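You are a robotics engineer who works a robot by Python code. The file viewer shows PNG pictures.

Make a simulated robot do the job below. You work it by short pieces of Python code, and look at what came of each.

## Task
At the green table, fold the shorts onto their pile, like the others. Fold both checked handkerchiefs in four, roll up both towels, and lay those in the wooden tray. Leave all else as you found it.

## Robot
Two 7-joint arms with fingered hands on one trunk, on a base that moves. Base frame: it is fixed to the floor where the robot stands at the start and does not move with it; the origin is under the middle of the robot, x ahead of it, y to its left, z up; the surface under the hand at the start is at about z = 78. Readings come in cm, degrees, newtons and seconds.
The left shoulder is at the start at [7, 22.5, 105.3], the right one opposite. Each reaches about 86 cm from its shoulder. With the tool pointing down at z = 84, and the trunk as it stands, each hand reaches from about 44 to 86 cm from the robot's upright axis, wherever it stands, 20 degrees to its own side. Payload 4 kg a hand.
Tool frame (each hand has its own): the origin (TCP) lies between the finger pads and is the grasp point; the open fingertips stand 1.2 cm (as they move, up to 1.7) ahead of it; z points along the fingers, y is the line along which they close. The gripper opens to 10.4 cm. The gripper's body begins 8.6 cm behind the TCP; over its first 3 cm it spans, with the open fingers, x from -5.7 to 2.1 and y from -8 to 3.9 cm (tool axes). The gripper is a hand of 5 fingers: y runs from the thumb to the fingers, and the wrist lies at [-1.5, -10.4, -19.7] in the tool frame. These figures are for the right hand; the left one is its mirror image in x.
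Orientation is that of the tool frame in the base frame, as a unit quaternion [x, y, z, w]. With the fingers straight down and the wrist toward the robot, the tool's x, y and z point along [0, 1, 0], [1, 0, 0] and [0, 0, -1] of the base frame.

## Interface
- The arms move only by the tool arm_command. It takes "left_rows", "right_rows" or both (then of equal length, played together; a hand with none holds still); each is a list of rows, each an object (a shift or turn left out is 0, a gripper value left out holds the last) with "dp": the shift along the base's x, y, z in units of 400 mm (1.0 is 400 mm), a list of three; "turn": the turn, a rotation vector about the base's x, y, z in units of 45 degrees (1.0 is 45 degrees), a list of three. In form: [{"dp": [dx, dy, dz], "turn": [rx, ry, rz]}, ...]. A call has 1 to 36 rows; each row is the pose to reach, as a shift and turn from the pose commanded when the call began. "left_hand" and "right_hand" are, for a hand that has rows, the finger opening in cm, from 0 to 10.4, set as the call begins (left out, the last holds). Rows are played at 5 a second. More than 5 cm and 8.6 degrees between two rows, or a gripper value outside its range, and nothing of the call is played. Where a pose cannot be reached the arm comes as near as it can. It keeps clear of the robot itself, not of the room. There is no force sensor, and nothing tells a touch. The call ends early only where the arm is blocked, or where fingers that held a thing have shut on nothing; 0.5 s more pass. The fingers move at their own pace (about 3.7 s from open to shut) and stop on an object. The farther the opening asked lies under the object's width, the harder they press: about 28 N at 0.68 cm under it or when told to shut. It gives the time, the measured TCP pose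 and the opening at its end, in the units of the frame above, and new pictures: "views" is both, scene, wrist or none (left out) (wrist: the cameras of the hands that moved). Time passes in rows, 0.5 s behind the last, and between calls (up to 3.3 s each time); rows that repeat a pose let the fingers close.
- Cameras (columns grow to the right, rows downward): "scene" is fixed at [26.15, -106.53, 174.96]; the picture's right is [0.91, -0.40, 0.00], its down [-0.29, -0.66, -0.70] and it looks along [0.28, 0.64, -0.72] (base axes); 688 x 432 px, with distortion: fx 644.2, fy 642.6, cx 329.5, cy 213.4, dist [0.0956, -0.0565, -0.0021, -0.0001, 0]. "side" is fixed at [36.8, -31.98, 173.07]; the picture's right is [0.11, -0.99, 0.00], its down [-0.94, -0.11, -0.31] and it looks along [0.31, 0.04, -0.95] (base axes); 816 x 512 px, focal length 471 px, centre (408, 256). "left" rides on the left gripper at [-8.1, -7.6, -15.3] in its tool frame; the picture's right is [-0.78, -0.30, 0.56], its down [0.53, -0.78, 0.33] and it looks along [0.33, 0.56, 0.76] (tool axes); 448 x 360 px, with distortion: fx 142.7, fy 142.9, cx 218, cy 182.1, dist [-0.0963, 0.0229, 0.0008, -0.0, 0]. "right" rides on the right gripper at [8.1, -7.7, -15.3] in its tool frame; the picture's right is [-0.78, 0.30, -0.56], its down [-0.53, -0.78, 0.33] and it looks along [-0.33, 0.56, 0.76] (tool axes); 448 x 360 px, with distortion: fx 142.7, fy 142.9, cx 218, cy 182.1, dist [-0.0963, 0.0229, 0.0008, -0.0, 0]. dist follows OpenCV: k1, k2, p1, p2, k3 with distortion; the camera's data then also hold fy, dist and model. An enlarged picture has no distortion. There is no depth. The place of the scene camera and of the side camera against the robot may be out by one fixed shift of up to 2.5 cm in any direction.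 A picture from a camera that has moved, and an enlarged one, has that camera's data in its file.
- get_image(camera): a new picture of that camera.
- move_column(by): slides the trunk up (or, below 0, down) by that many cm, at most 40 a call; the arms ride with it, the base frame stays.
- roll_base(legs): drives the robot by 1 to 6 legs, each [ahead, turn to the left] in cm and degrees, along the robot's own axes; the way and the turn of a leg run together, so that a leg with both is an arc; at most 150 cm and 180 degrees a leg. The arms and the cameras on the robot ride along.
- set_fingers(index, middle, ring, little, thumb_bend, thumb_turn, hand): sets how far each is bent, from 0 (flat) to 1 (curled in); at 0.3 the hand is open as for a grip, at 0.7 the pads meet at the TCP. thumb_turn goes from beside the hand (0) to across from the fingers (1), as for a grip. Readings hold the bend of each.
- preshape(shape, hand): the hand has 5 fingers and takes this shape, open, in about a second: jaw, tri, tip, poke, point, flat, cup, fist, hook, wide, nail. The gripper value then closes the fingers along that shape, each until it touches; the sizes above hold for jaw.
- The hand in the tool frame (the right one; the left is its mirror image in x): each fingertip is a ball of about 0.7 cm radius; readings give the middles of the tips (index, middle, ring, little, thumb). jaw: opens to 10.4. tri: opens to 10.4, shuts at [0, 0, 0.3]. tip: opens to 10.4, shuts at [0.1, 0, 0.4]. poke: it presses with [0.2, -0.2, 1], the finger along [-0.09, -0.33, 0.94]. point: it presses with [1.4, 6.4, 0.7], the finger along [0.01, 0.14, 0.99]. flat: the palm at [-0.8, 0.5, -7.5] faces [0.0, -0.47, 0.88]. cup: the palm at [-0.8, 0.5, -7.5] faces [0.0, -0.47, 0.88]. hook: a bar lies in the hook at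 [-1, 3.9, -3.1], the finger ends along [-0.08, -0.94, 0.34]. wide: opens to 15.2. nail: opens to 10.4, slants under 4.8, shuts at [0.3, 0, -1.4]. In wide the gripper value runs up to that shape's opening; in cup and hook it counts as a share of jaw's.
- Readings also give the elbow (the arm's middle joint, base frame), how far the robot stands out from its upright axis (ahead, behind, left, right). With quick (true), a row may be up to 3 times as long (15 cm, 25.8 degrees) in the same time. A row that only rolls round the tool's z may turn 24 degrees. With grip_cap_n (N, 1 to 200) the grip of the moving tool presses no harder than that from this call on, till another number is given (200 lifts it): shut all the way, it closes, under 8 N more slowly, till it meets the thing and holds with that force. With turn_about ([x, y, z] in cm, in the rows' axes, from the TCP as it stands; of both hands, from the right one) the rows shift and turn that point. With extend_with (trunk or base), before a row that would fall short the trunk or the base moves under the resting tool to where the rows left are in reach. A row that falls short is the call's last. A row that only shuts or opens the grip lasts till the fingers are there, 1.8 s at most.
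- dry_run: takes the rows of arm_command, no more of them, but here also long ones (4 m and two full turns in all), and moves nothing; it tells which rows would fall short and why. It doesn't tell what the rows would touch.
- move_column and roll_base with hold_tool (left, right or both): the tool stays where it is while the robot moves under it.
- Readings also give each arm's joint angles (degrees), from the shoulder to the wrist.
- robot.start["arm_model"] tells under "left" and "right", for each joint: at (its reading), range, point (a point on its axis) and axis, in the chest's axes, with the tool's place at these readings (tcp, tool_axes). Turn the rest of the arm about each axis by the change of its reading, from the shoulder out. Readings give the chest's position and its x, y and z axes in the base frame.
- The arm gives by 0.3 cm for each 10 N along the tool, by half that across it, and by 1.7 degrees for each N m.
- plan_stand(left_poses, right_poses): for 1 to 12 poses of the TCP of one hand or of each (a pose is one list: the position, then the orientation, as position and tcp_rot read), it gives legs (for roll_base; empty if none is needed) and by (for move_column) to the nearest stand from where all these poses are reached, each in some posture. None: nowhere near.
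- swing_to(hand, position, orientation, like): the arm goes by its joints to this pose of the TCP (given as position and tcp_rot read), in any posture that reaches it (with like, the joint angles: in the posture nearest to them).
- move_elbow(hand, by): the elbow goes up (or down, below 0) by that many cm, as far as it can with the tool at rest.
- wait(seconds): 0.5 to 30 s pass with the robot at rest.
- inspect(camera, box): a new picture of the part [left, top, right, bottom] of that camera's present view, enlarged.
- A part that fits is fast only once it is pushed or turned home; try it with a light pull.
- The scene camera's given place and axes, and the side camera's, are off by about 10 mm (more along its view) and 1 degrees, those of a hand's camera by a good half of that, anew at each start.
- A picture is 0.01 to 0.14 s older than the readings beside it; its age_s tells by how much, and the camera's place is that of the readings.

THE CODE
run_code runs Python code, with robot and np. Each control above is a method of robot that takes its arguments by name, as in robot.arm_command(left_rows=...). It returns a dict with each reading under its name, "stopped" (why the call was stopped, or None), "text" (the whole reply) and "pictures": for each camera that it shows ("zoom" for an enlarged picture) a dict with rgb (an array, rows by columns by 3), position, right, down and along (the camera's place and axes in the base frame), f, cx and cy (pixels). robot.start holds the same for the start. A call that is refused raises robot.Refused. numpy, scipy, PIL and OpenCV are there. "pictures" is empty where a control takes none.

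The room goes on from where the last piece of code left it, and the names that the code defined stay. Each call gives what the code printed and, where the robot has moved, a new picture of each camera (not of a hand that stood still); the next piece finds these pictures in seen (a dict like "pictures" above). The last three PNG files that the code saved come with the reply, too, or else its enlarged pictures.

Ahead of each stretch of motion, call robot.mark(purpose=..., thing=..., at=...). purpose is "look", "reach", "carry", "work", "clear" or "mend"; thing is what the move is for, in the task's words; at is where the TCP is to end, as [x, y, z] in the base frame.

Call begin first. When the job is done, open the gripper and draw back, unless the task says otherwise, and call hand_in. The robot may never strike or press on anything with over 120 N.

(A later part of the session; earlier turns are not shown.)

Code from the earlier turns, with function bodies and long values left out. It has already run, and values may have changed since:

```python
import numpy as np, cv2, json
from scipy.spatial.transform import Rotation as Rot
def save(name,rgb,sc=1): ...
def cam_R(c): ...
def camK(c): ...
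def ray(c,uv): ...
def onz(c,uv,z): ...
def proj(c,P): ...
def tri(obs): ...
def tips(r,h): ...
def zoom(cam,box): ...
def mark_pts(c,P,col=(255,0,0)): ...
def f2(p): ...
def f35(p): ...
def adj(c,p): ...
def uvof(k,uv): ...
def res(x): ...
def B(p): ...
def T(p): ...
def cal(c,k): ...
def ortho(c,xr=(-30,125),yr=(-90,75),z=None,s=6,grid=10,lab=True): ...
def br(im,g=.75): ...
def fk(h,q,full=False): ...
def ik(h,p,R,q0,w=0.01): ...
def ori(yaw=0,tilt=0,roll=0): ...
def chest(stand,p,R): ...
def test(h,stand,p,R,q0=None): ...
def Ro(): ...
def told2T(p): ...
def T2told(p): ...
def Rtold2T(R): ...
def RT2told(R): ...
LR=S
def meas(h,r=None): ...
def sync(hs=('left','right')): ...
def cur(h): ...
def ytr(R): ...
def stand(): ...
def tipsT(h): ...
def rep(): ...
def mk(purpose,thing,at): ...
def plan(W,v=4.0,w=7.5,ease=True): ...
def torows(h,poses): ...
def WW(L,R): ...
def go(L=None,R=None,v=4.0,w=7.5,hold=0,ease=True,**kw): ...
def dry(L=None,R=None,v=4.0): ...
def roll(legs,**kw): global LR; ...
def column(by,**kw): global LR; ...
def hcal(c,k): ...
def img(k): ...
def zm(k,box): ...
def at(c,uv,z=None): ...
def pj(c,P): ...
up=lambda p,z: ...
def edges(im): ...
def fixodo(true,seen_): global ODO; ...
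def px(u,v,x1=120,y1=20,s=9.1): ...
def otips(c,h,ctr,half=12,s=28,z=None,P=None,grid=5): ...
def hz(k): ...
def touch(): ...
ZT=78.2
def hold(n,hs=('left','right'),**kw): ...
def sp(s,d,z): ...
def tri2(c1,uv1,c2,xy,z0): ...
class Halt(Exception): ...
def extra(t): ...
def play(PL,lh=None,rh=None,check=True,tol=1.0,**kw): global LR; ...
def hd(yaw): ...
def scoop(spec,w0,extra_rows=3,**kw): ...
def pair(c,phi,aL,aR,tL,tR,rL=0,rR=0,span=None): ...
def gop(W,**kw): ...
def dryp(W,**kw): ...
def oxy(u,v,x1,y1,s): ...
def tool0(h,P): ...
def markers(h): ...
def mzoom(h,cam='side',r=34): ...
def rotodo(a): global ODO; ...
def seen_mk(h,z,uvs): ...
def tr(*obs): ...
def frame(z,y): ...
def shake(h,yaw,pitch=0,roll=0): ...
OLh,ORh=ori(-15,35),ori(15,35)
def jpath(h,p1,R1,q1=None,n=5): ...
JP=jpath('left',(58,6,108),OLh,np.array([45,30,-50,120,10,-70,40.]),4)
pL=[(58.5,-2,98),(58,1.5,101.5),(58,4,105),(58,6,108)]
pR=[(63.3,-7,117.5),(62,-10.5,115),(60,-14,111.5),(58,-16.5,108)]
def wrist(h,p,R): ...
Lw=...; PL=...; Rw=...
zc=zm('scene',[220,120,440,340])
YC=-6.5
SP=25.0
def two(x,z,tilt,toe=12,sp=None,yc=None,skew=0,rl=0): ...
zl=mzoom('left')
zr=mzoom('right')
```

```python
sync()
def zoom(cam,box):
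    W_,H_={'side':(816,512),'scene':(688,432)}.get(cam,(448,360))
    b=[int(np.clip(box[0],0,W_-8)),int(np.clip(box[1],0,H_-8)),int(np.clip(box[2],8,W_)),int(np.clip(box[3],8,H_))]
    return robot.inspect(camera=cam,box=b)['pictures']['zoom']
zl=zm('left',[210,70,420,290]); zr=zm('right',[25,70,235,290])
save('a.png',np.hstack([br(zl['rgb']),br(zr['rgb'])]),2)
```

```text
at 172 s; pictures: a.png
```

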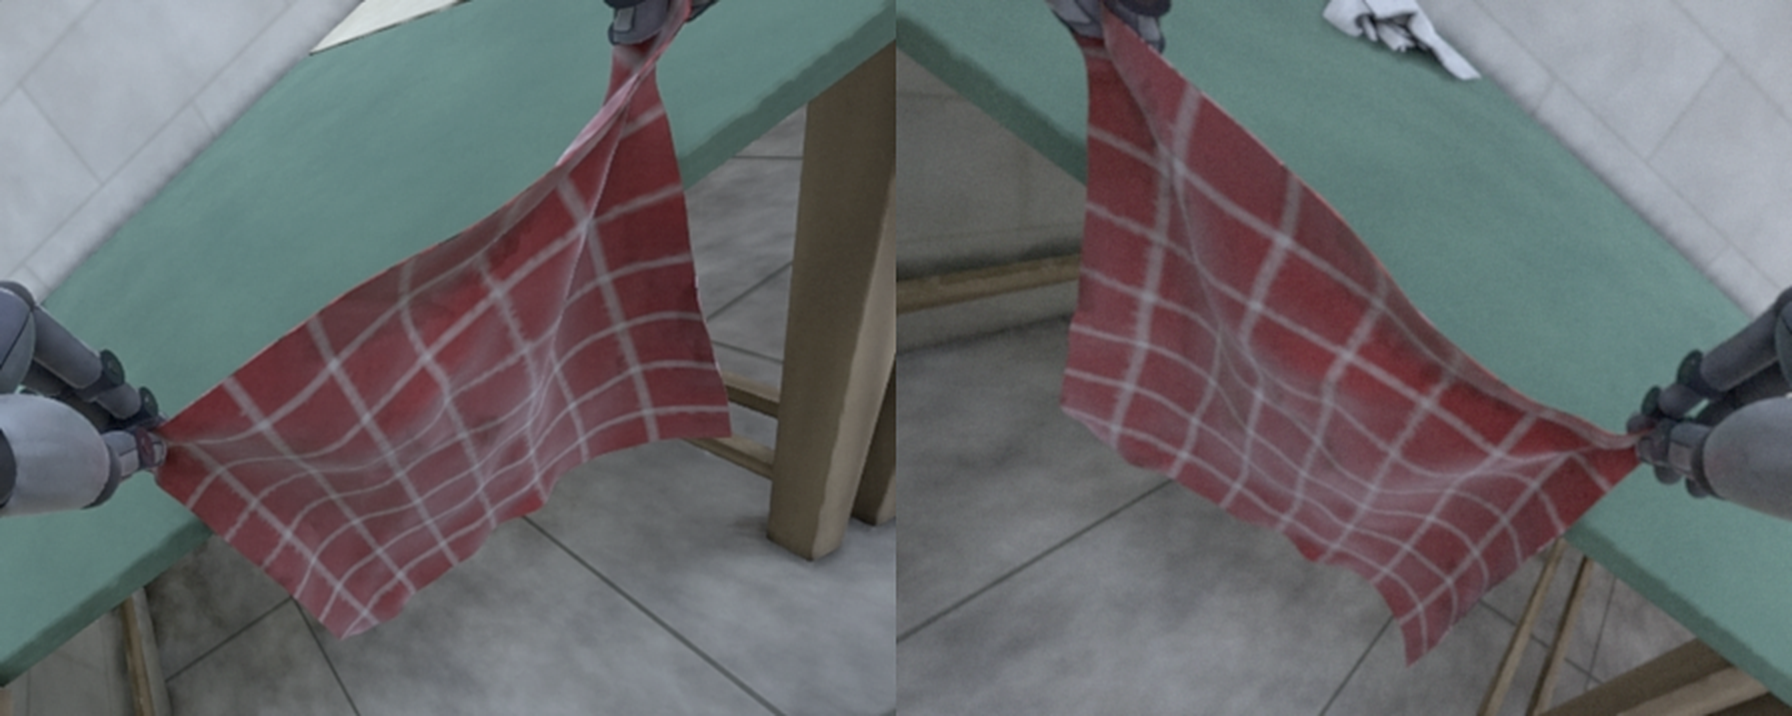

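```python
def LRt(a,b): return tr((zl,np.array(a)/2),(zr,(np.array(b)-[896,0])/2))
bl=LRt((343,639),(1062,408)); brr=LRt((731,435),(1408,665)); print(np.linalg.norm(bl-brr))
t2=LRt((226,378),(1200,92)); t3=LRt((310,318),(1293,178)); t4=LRt((410,262),(1388,278)); t5=LRt((475,228),(1455,355)); t6=LRt((530,190),(1535,402))
print([np.linalg.norm(a-b).round(2) for a,b in((t2,t3),(t3,t4),(t4,t5),(t5,t6))])
```

```text
[42.09  7.36 61.94] [0.07 0.07]
[ 40.82 -19.25  60.57] [0.09 0.09]
26.68250739548029
[41.03  1.48 87.26] [0.01 0.01]
[40.76 -2.47 87.12] [0.04 0.04]
[40.91 -6.71 86.12] [0.04 0.04]
[ 41.88 -10.12  84.47] [0.16 0.16]
[ 43.79 -14.09  83.08] [0.22 0.22]
[np.float64(3.95), np.float64(4.36), np.float64(3.91), np.float64(4.62)]
at 172 s; pictures: none, as the robot has not moved
```

```python
def tw(x,z,tl,tr_,yl,yr,sp,skew=0,yc=None):
    yc=YC if yc is None else yc
    return ((np.array([x+skew,yc+sp/2,z]),ori(yl,tl)),(np.array([x-skew,yc-sp/2,z]),ori(yr,tr_)))
gop([tw(46,84.5,15,20,-10,25,25.8,-.3),tw(55,83,5,20,-5,45,26,-.7),tw(65.3,82.5,0,20,-5,50,26,-.7)],v=2.2); rep()
zs=zm('side',[340,270,600,512]); save('a.png',ortho(zs,(36,76),(-28,16),s=24,z=78.3,grid=5))
save('b.png',br(zm('scene',[130,220,400,432])['rgb']),1.8)
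```

```text
left [64.67  6.38 82.58] ytr [-5.   0.2 -0.3] err [ 0.07 -0.12  0.08] w 0.0 q [ 44.   7. -36.  52.  16. -53.  22.] elb [ 25.  20. 105.]
right [ 66.03 -19.39  82.51] ytr [49.8 19.7  0.3] err [0.03 0.11 0.01] w 0.0 q [  72.   14. -136.   29.   35.   34.   70.] elb [ 32. -35. 116.]
stand [ -5.75  -5.91   0.08 127.33] t 174.8 stopped: None
at 176 s; pictures: scene, right, left, side, a.png, b.png
```

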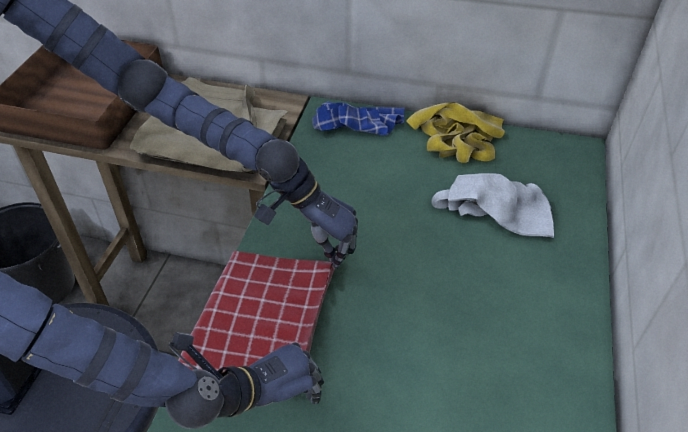

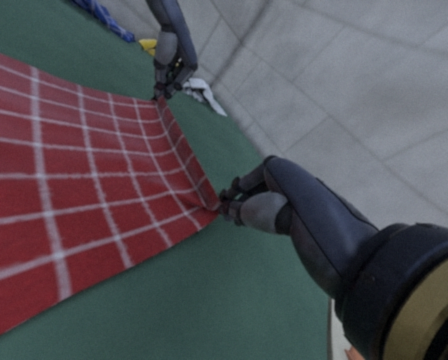

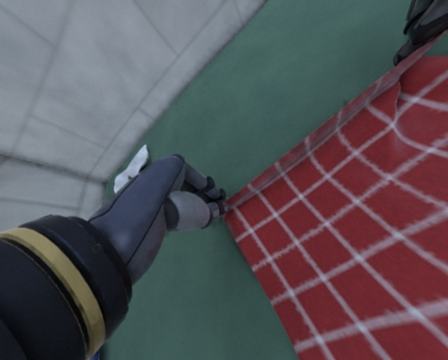

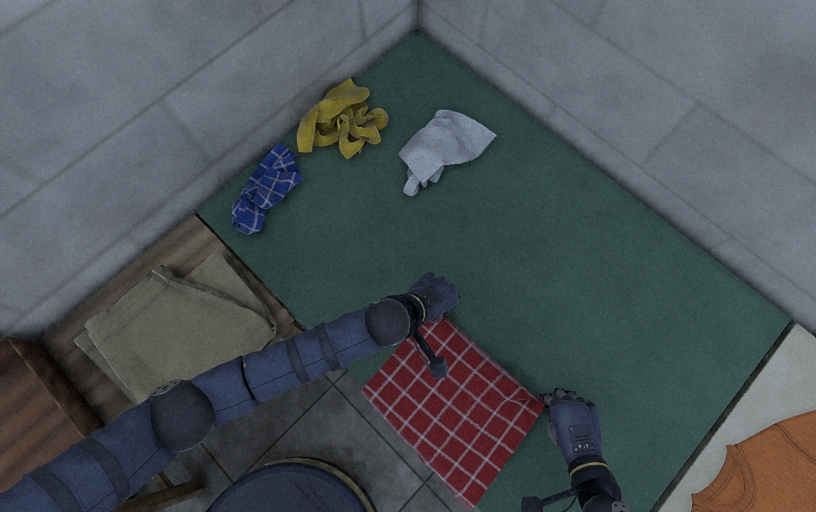

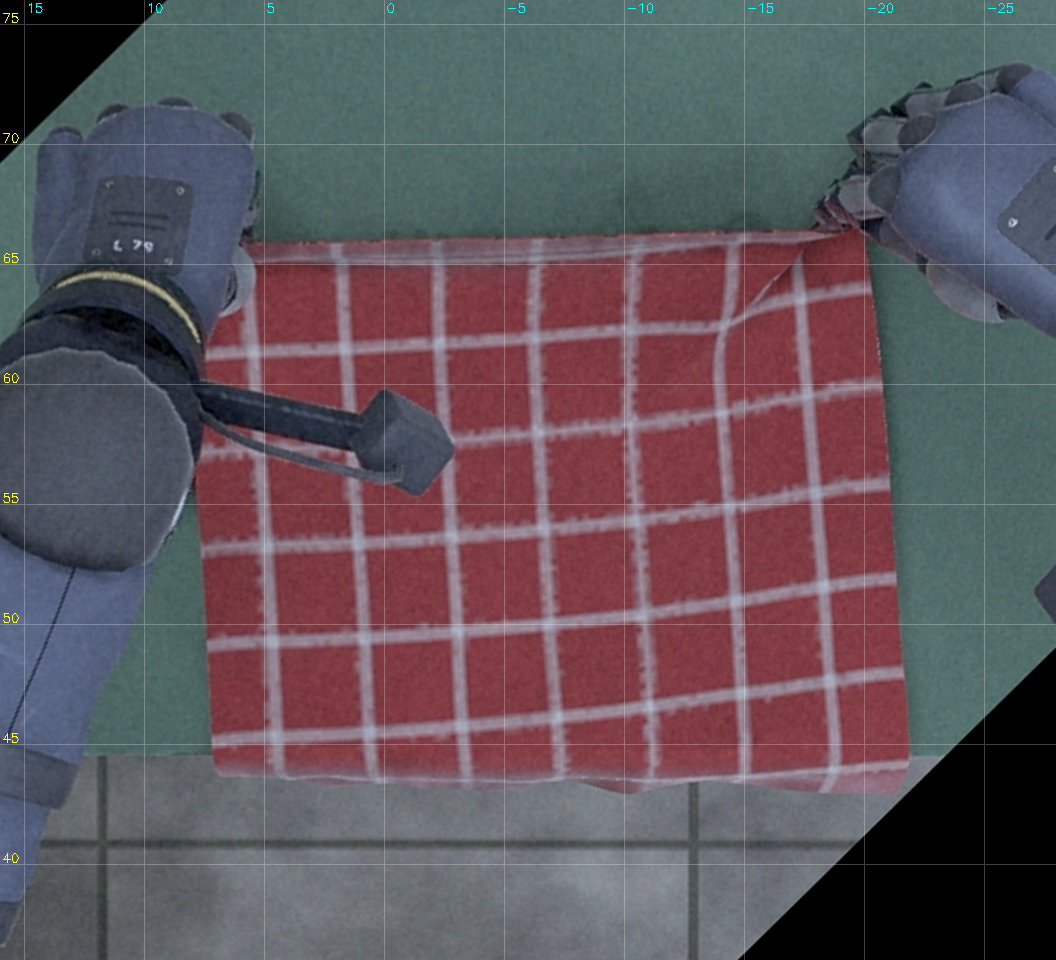

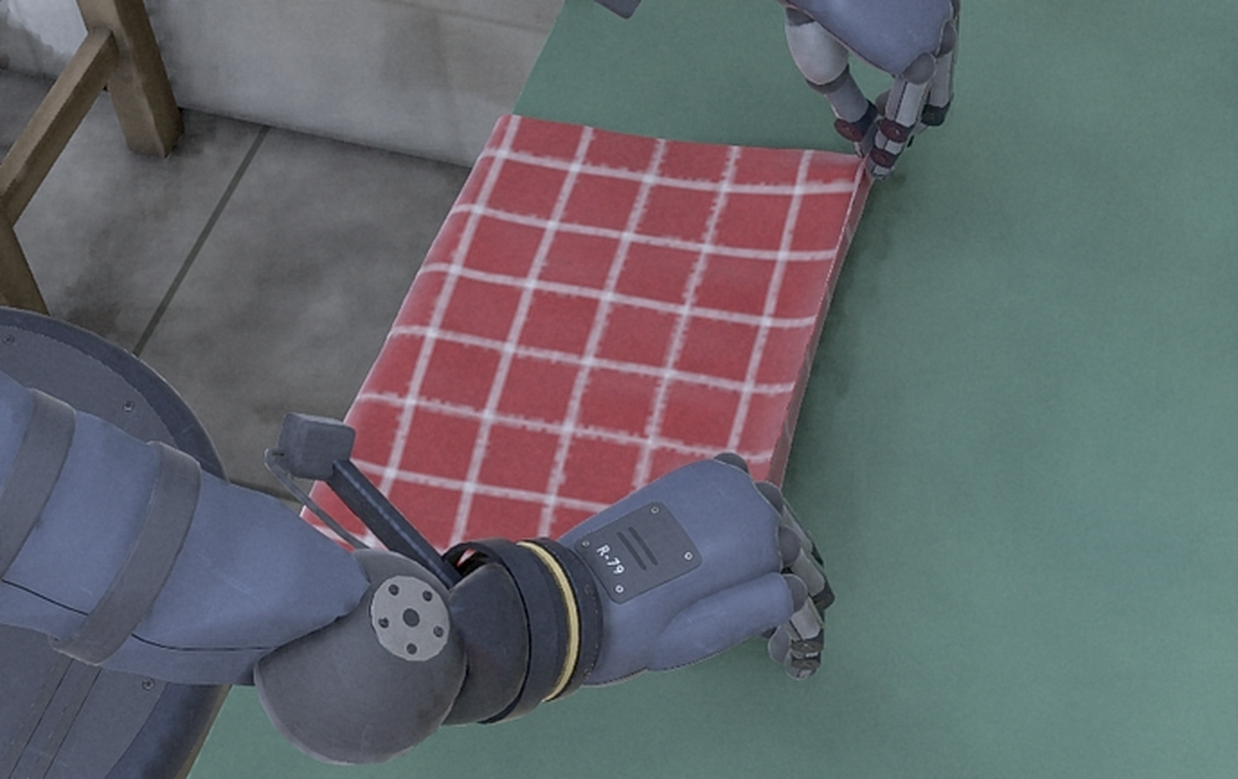

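```python
W=[((np.array([68.5,6.2,82.5]),ori(-5,5)),(np.array([67.1,-19.7,82.5]),ori(42,22)))]
gop(W,v=1.2)
zs=zm('side',[340,270,600,512]); save('a.png',ortho(zs,(36,76),(-28,16),s=20,z=78.3,grid=5))
W=[tw(65,87,10,22,-5,30,25.9,.4),tw(57,89.5,20,25,-5,15,25.9,.4),tw(49,86.5,32,33,-8,8,25.9,.4),tw(46,83,40,40,-10,8,25.9,.4)]
dryp(W)
```

```text
8 rows: every row is in reach
left fingertips at the last pose, as now bent (base frame): [[40.0, -25.7, 83.1], [40.8, -24.1, 82.7], [42.0, -22.7, 83.1], [42.8, -21.3, 84.1], [40.0, -24.8, 83.0]]
right fingertips at the last pose, as now bent (base frame): [[24.4, -44.1, 83.1], [22.6, -45.2, 82.6], [21.7, -46.4, 82.8], [20.3, -47.4, 83.9], [23.5, -44.4, 83.1]]
at 177 s; pictures: scene, right, left, side, a.png
```

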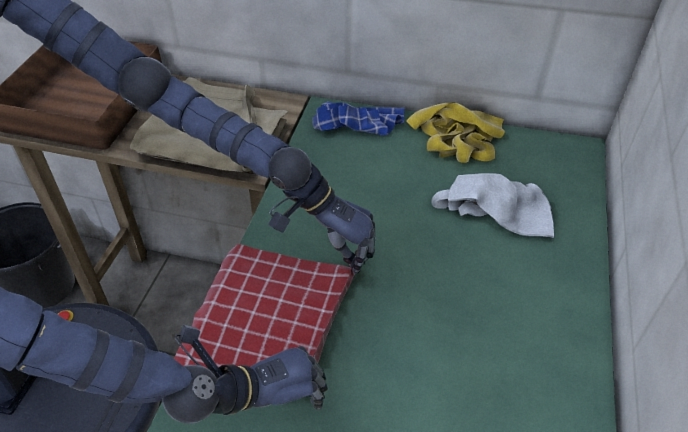

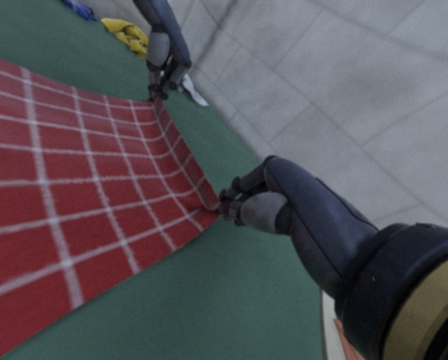

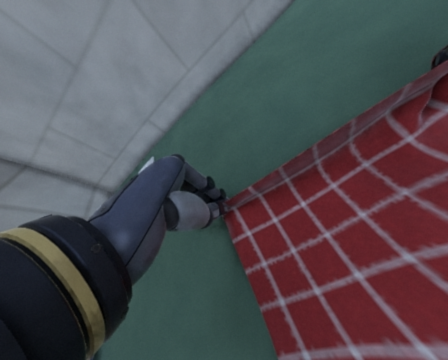

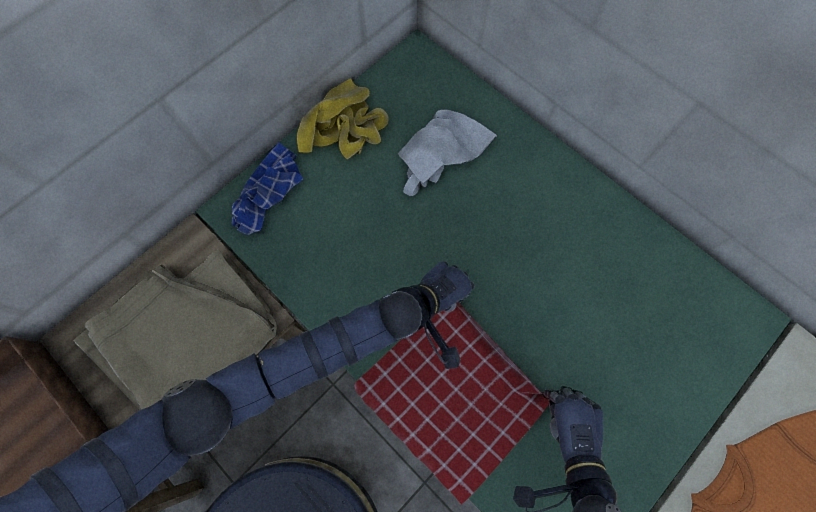

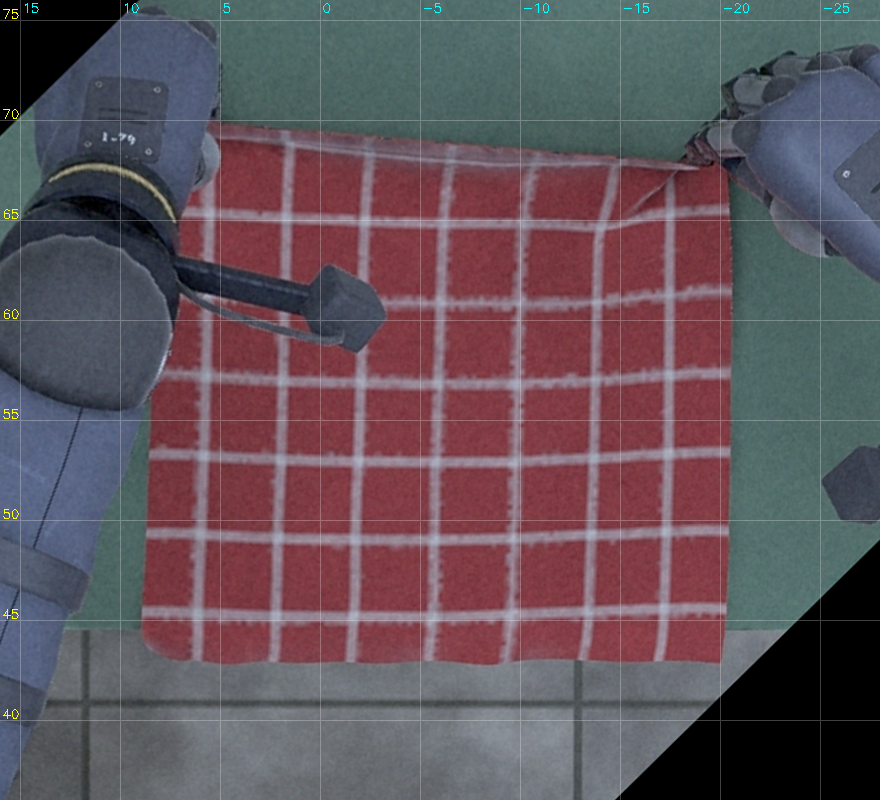

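```python
W=[tw(65,87,10,22,-5,30,25.9,.5,-6.6),tw(57,89.5,20,25,-5,15,25.9,.4,-6.3),tw(49,86.5,32,33,-8,8,25.9,.4,-6.1),tw(44.9,81.6,42,42,-10,8,25.9,.4,-6.1)]
gop(W,v=[2.5,2.5,2.5,1.5]); rep()
zs=zm('side',[330,300,560,512]); save('a.png',ortho(zs,(36,64),(-26,14),s=30,z=78.5,grid=5))
save('b.png',br(zm('scene',[130,220,350,400])['rgb']),1.8)
save('c.png',np.hstack([br(img('left')['rgb']),br(img('right')['rgb'])]),1.8)
```

```text
left [45.34  6.81 81.64] ytr [-10.1  42.1   0.3] err [ 0.04 -0.04  0.04] w 0.0 q [-13.   7. -15.  98. -48.  -6.  52.] elb [-5. 20. 95.]
right [ 44.51 -18.99  81.53] ytr [ 8.3 41.6  0.2] err [ 0.01  0.06 -0.07] w 0.0 q [ 11.  38. -62.  99. -63. -47. 104.] elb [  7. -47. 101.]
stand [ -5.75  -5.92   0.08 127.26] t 180.6 stopped: None
at 181 s; pictures: scene, right, left, side, a.png, b.png, c.png
```

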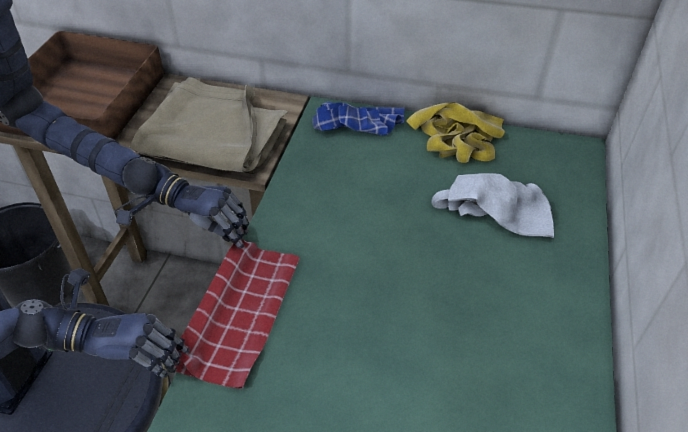

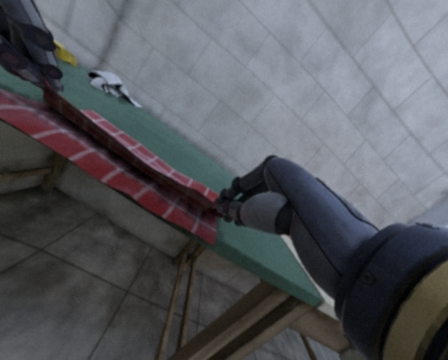

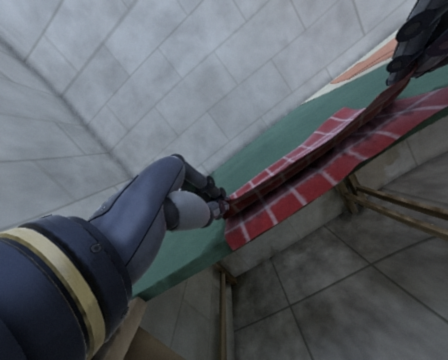

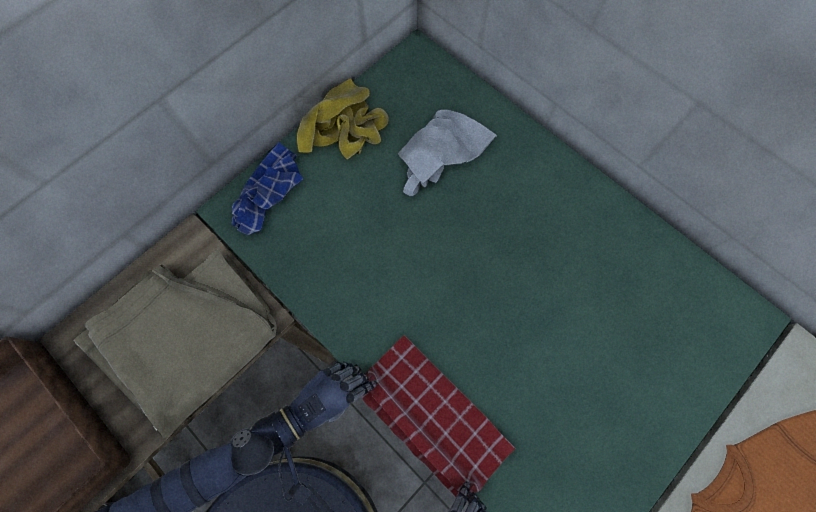

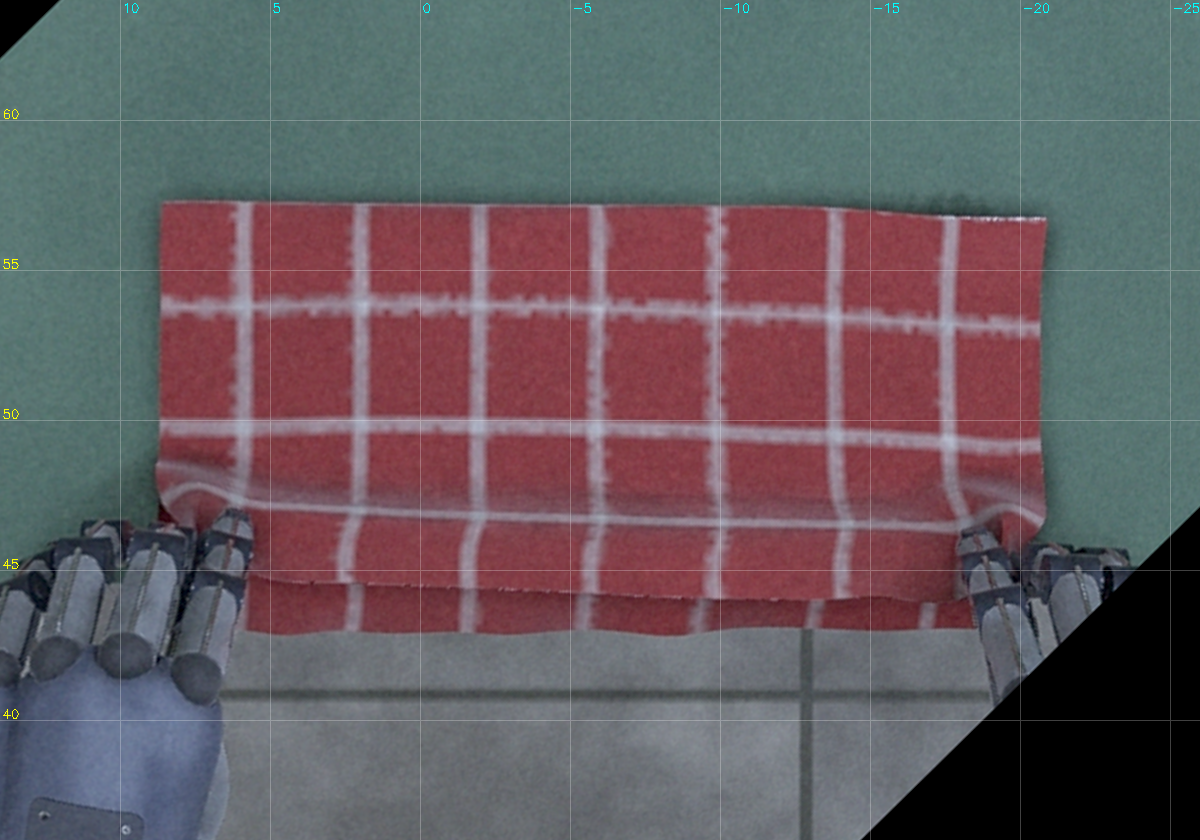

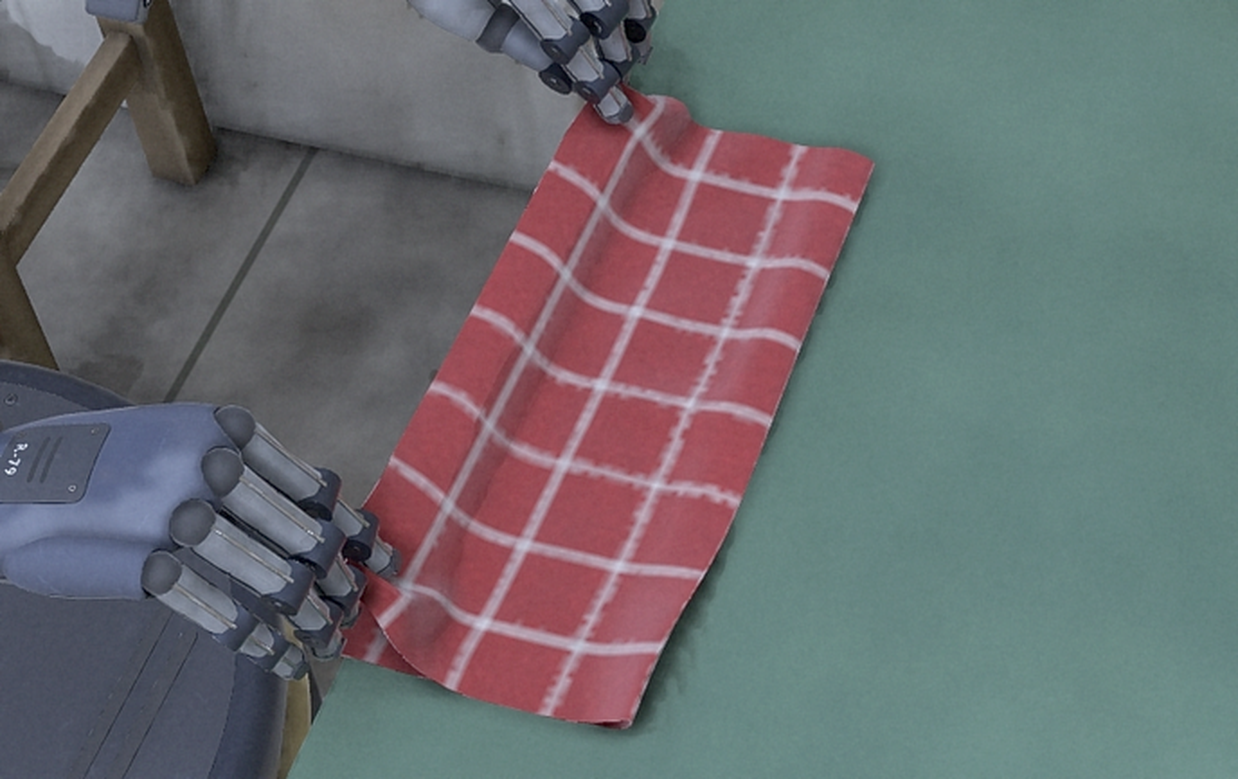

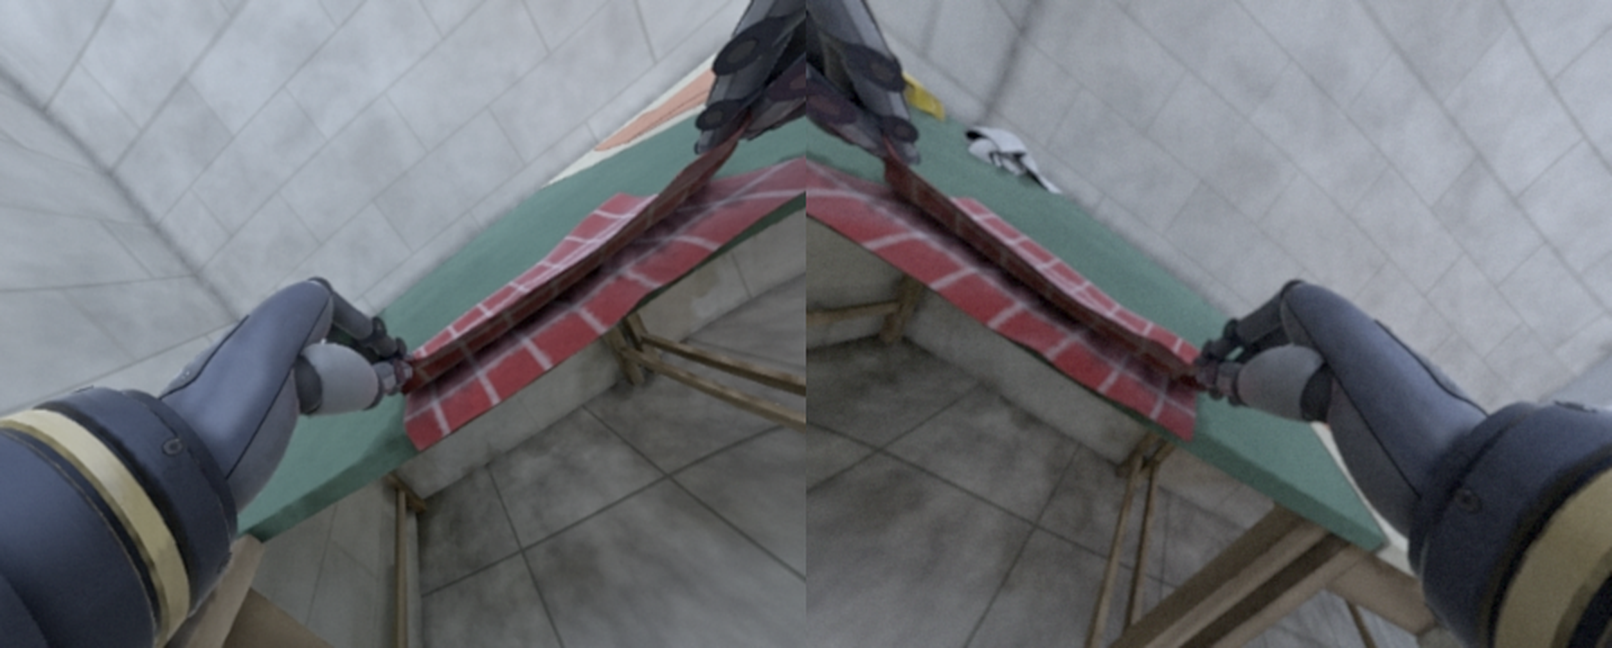

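```python
gop([tw(44.0,80.7,45,45,-10,8,25.9,.2,-6.1)],v=.8)
mk('clear','red handkerchief',(39,7,82))
gop([tw(43.6,80.9,45,45,-10,8,26.0,.2,-6.1),tw(39.5,81.5,50,42,-8,12,27,0,-6.1)],v=[.1,1.3],lh=2.2,rh=2.2); rep()
zs=zm('side',[330,300,560,512]); save('a.png',ortho(zs,(36,64),(-26,14),s=30,z=78.5,grid=5))
save('b.png',br(zm('scene',[130,220,350,400])['rgb']),1.8)
zt=zm('scene',[0,20,180,160]); zt2=zm('side',[0,320,150,512]); save('c.png',np.hstack([np.pad(br(zt['rgb'],.6),((0,79),(0,0),(0,0))),br(zt2['rgb'],.55)]))
```

```text
left [39.52  7.34 81.54] ytr [-8.3 50.1  0.1] err [ 0.02 -0.06  0.04] w 2.2 q [-26.  -8.  -1.  99. -42.  16.  33.] elb [-11.  12.  97.]
right [ 39.53 -19.6   81.45] ytr [11.9 41.7  0.2] err [ 0.03 -0.   -0.05] w 2.45 q [  6.  43. -65. 105. -69. -48. 109.] elb [  5. -50. 102.]
stand [ -5.75  -5.93   0.08 127.24] t 184.7 stopped: None
at 185 s; pictures: scene, right, left, side, a.png, b.png, c.png
```

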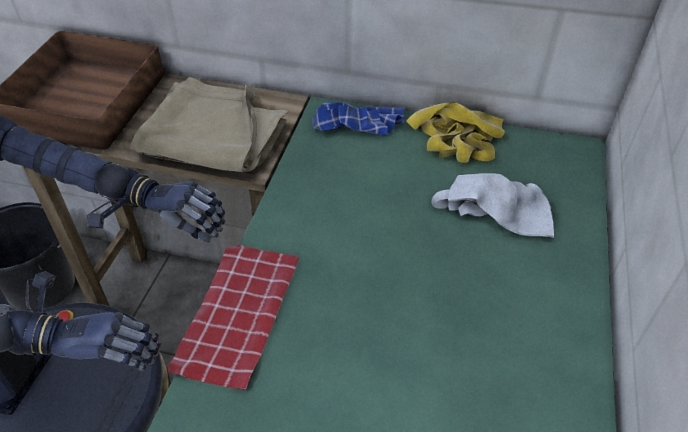

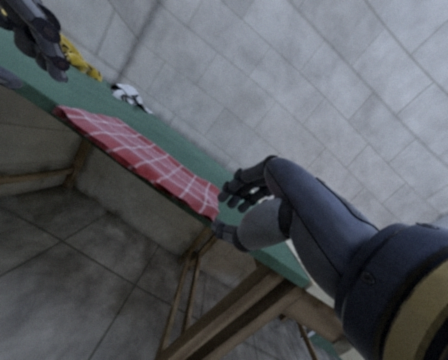

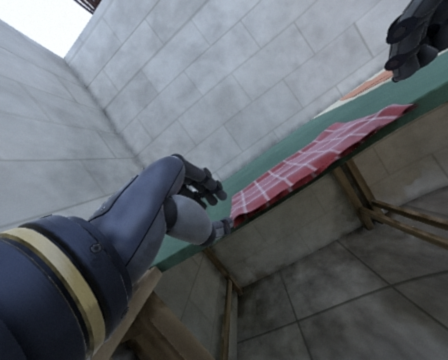

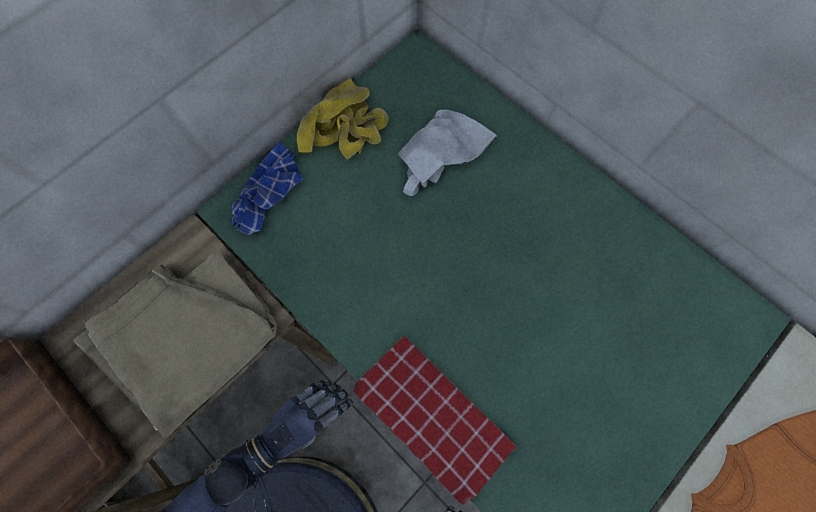

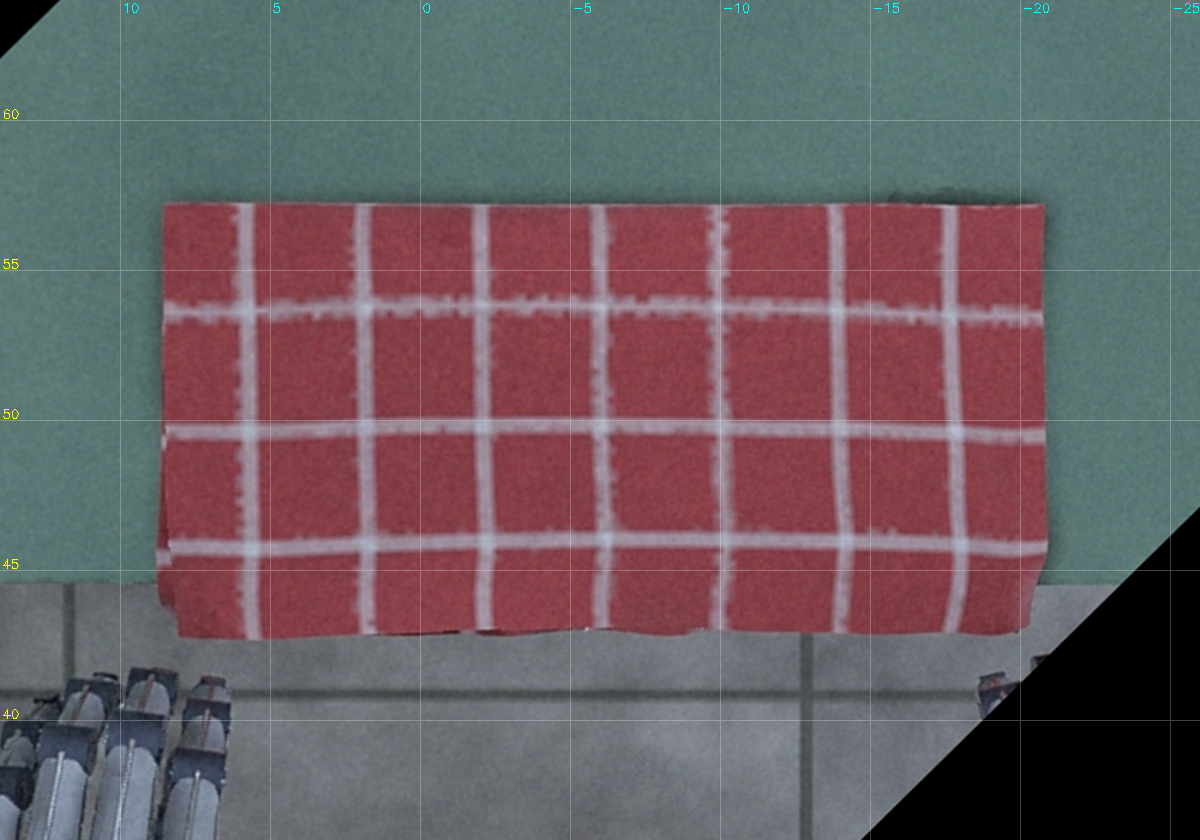

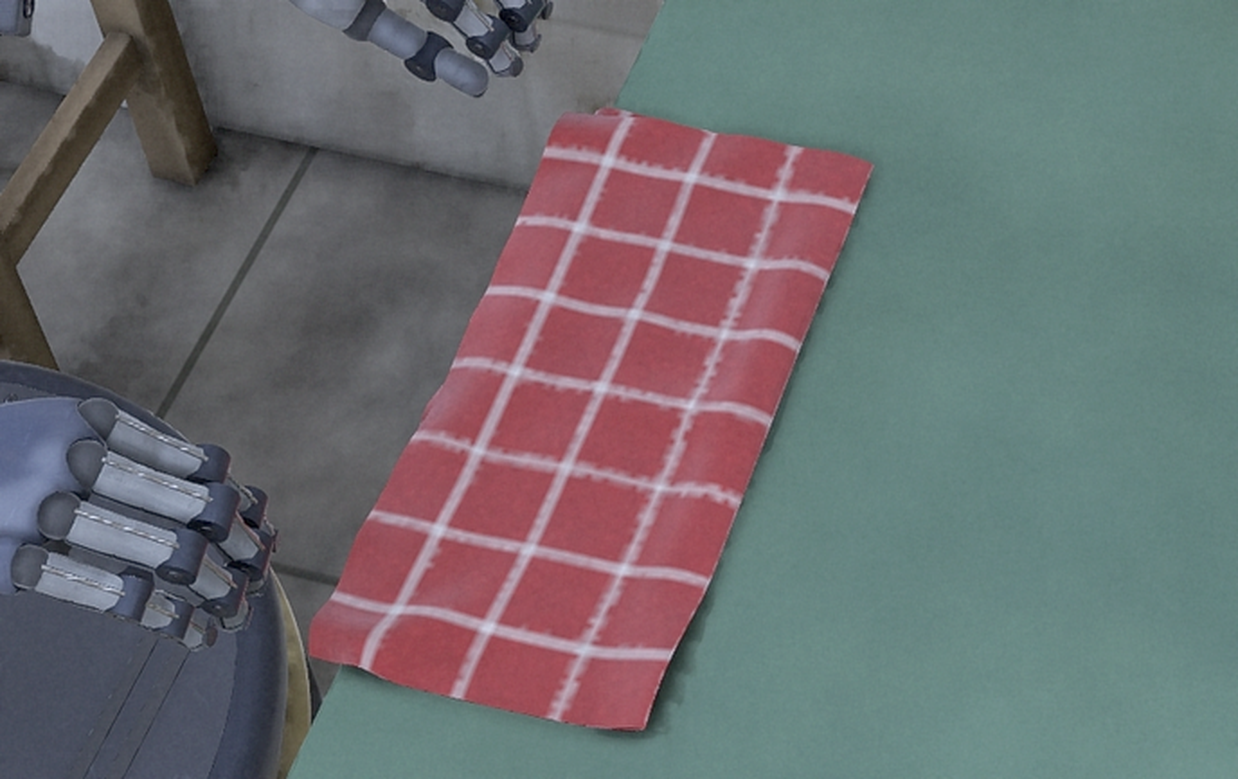

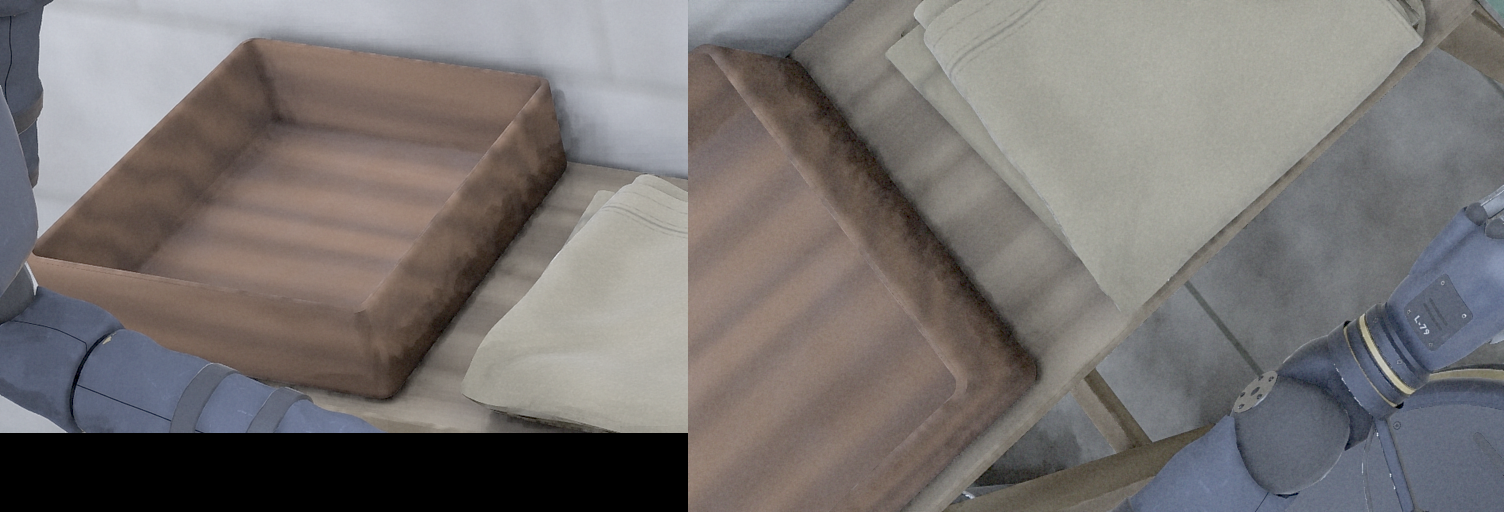

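```python
a=tr((zt,(362,312)),(zt2,(277,388))); b=tr((zt,(545,78)),(zt2,(24,47))); zrim=(a[2]+b[2])/2
for uv in [(250,38),(545,78),(362,312),(32,255)]: print('rim',at(zt,uv,zrim))
print('foot',at(zt,(395,398),ZT),at(zt,(567,165),ZT),at(zt2,(349,372),ZT)); print('floor far-left',at(zt,(275,120),79))
GL=np.array([43.55,-5.9,78.6]); OL=ori(0,78); GR=np.array([55.9,-6.0,0]); OR=ori(95,0)
Lw=[((39.0,0,79),ori(-3,68)),((40.5,-5.9,77.9),OL)]; Rw=[((50,-15,85),ori(55,18)),(up(GR,82.5),OR)]
dry(Lw+[(GL,OL)],Rw+[(up(GR,79.1),OR)])
```

```text
[ 5.27 28.41 85.91] [0.06 0.06]
[ 5.5  58.56 86.82] [0.11 0.11]
rim [-21.54  58.56  86.37]
rim [ 4.99 59.16 86.37]
rim [ 5.74 27.93 86.37]
rim [-20.97  27.79  86.37]
foot [ 5.92 28.2  78.2 ] [ 5.35 58.99 78.2 ] [ 5.6 28.5 78.2]
floor far-left [-21.15  57.76  79.  ]
15 rows: right hand would fall short: row 15 (row 15: the arm is stretched; short by 1.7 cm and 0.0 degrees; the last pose is in reach with the trunk moved by -5.0 cm; with extend_with the robot looks for a place from which the rows are in reach)
left fingertips at the last pose, as now bent (base frame): [[30.1, -33.3, 80.3], [31.2, -32.0, 80.4], [32.0, -30.4, 80.4], [32.0, -28.6, 81.0], [29.8, -32.3, 76.7]]
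right fingertips at the last pose, as now bent (base frame): [[40.0, -38.3, 78.7], [41.4, -39.2, 78.7], [42.9, -40.1, 79.0], [44.3, -40.8, 80.2], [38.5, -41.7, 78.8]]
at 185 s; pictures: scene, side
```

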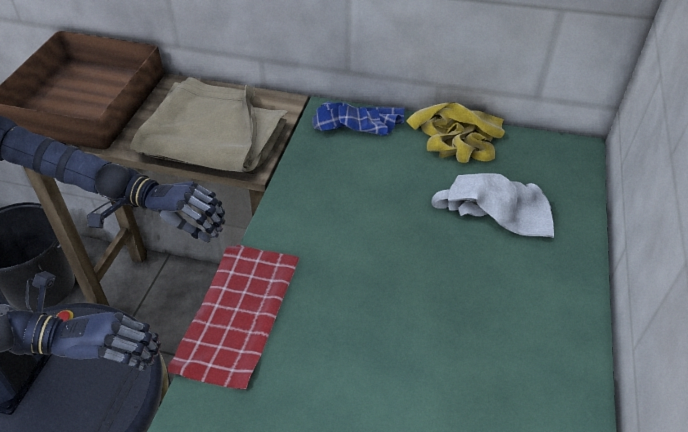

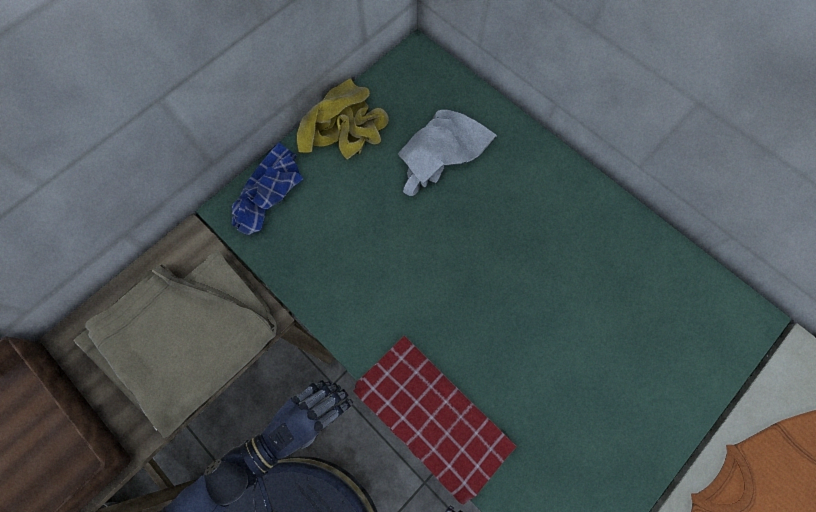

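```python
mk('reach','red handkerchief',GL)
column(-6,hold_tool='both')
go(Lw,Rw,v=3.5,lh=4.5,rh=2.8); rep(); print(tipsT('left'))
save('a.png',np.hstack([br(zm('left',[130,120,330,290])['rgb'],.6),br(hz('right')['rgb'])]),1.7)
zs=zm('side',[370,340,520,470]); save('b.png',np.hstack([otips(zs,'left',(48,-6),half=11,s=30,z=78.5),otips(img('right'),'right',(52,-4),half=11,s=30,z=79)]))
```

```text
NOTE stopped in row 7 (left hand): the arm was blocked; the commanded pose is now the measured one
left [38.91  2.59 79.78] ytr [-5.1 61.3  0.4] err [-1.59  8.49  1.88] w 4.32 q [-18.  13. -33.  97.  55.  38. -53.] elb [-7. 23. 90.]
right [ 46.24 -17.25  84.34] ytr [38.8 27.2 -2.3] err [ -9.66 -11.25   1.84] w 2.95 q [ 46.  54. -82. 111.  -6. -23.  67.] elb [ 17. -54. 107.]
stand [ -6.    -6.1    0.08 121.18] t 189.9 stopped: stopped in row 7 (left hand): the arm was blocked; the commanded pose is now the measured one
Traceback (most recent call last):
  File "code69", line 4, in <module>
    go(Lw,Rw,v=3.5,lh=4.5,rh=2.8); rep(); print(tipsT('left'))
    ~~^^^^^^^^^^^^^^^^^^^^^^^^^^^
  File "code9", line 70, in go
    return play(PL,**kw)
  File "code27", line 24, in play
    rep(); sync(PL.keys()); raise Halt('stopped %s off %s'%(LR['stopped'],bad))
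                            ^^^^^^^^^^^^^^^^^^^^^^^^^^^^^^^^^^^^^^^^^^^^^^^^^^^
Halt: stopped stopped in row 7 (left hand): the arm was blocked; the commanded pose is now the measured one off ['left', 'right']
at 190 s; pictures: scene, right, left, side
```

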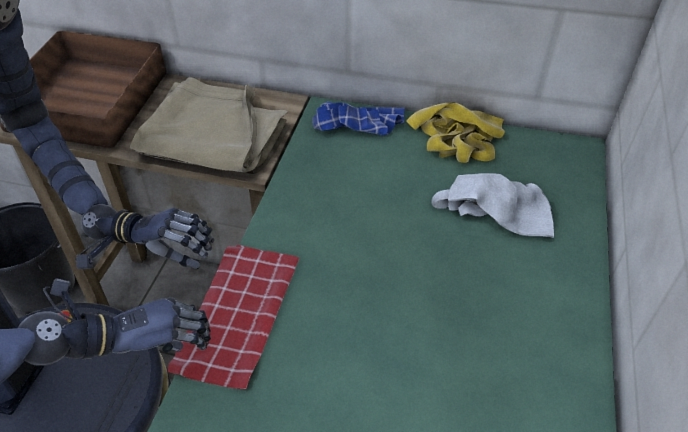

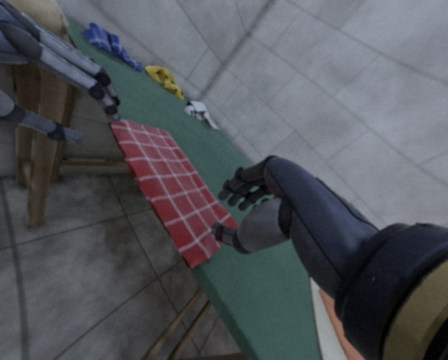

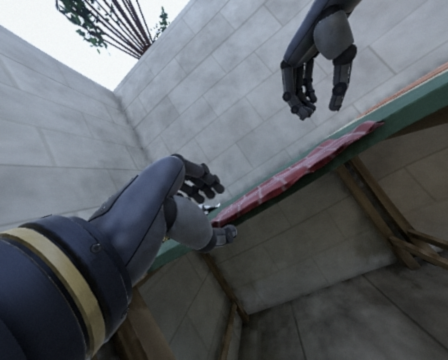

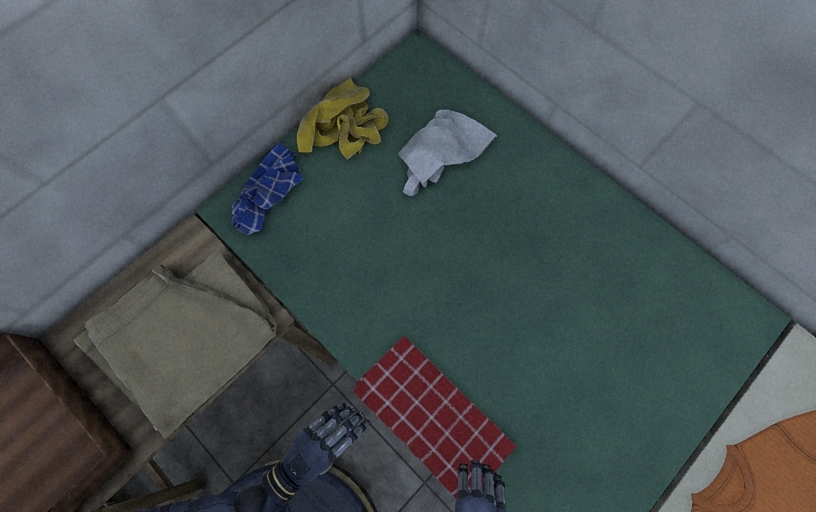

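```python
print(LR['text'])
zt=zm('scene',[0,20,180,160]); zt2=zm('side',[0,320,150,512]); save('c.png',np.hstack([np.pad(br(zt['rgb'],.6),((0,79),(0,0),(0,0))),br(zt2['rgb'],.55)]))
```

```text
clock: 189.9
left_position: [31.67, -22.81, 79.78]
left_tcp_rot: [0.793, 0.334, 0.202, 0.468]
left_gripper_width: 4.32
left_shape: jaw
left_bend: [0.53, 0.52, 0.53, 0.53, 0.54, 1.0]
left_fingertips: [[-0.52, 2.87, 0.43], [1.09, 3.01, 0.36], [2.81, 3.01, 0.03], [4.29, 3.18, -1.17], [-0.05, -3.06, 0.33]]
left_joint angles: [-17.8, 13.3, -33.3, 97.4, 55.3, 37.7, -53.0]
left_elbow: [8.7, 22.1, 89.9]
right_position: [24.89, -42.84, 84.34]
right_tcp_rot: [0.685, 0.69, 0.152, 0.18]
right_gripper_width: 2.95
right_shape: jaw
right_bend: [0.59, 0.59, 0.59, 0.59, 0.59, 1.0]
right_fingertips: [[0.58, 2.15, 0.4], [-1.09, 2.09, 0.37], [-2.8, 2.22, 0.12], [-4.32, 2.28, -1.26], [0.02, -2.16, 0.29]]
right_joint angles: [46.4, 54.3, -82.2, 110.9, -5.6, -22.9, 67.0]
right_elbow: [-21.2, -52.8, 107.0]
left joints allow a turn about the tool's z of: [240.0, -50.0]
right joints allow a turn about the tool's z of: [130.0, -290.0]
trunk travel left (down, up): [-70.7, 23.3]
robot x, y, heading: [-8.31, -1.07, -38.9]
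stands out: [57.0, 27.0, 36.0, 55.0]
chest position: [-8.7, -1.31, 121.18]
chest axes: [[0.7789, -0.6272, 0.0021], [0.6272, 0.7789, 0.0016], [-0.0027, 0.0001, 1.0]]
stopped in row 7 (left hand): the arm was blocked; the commanded pose is now the measured one
at 190 s; pictures: c.png
```

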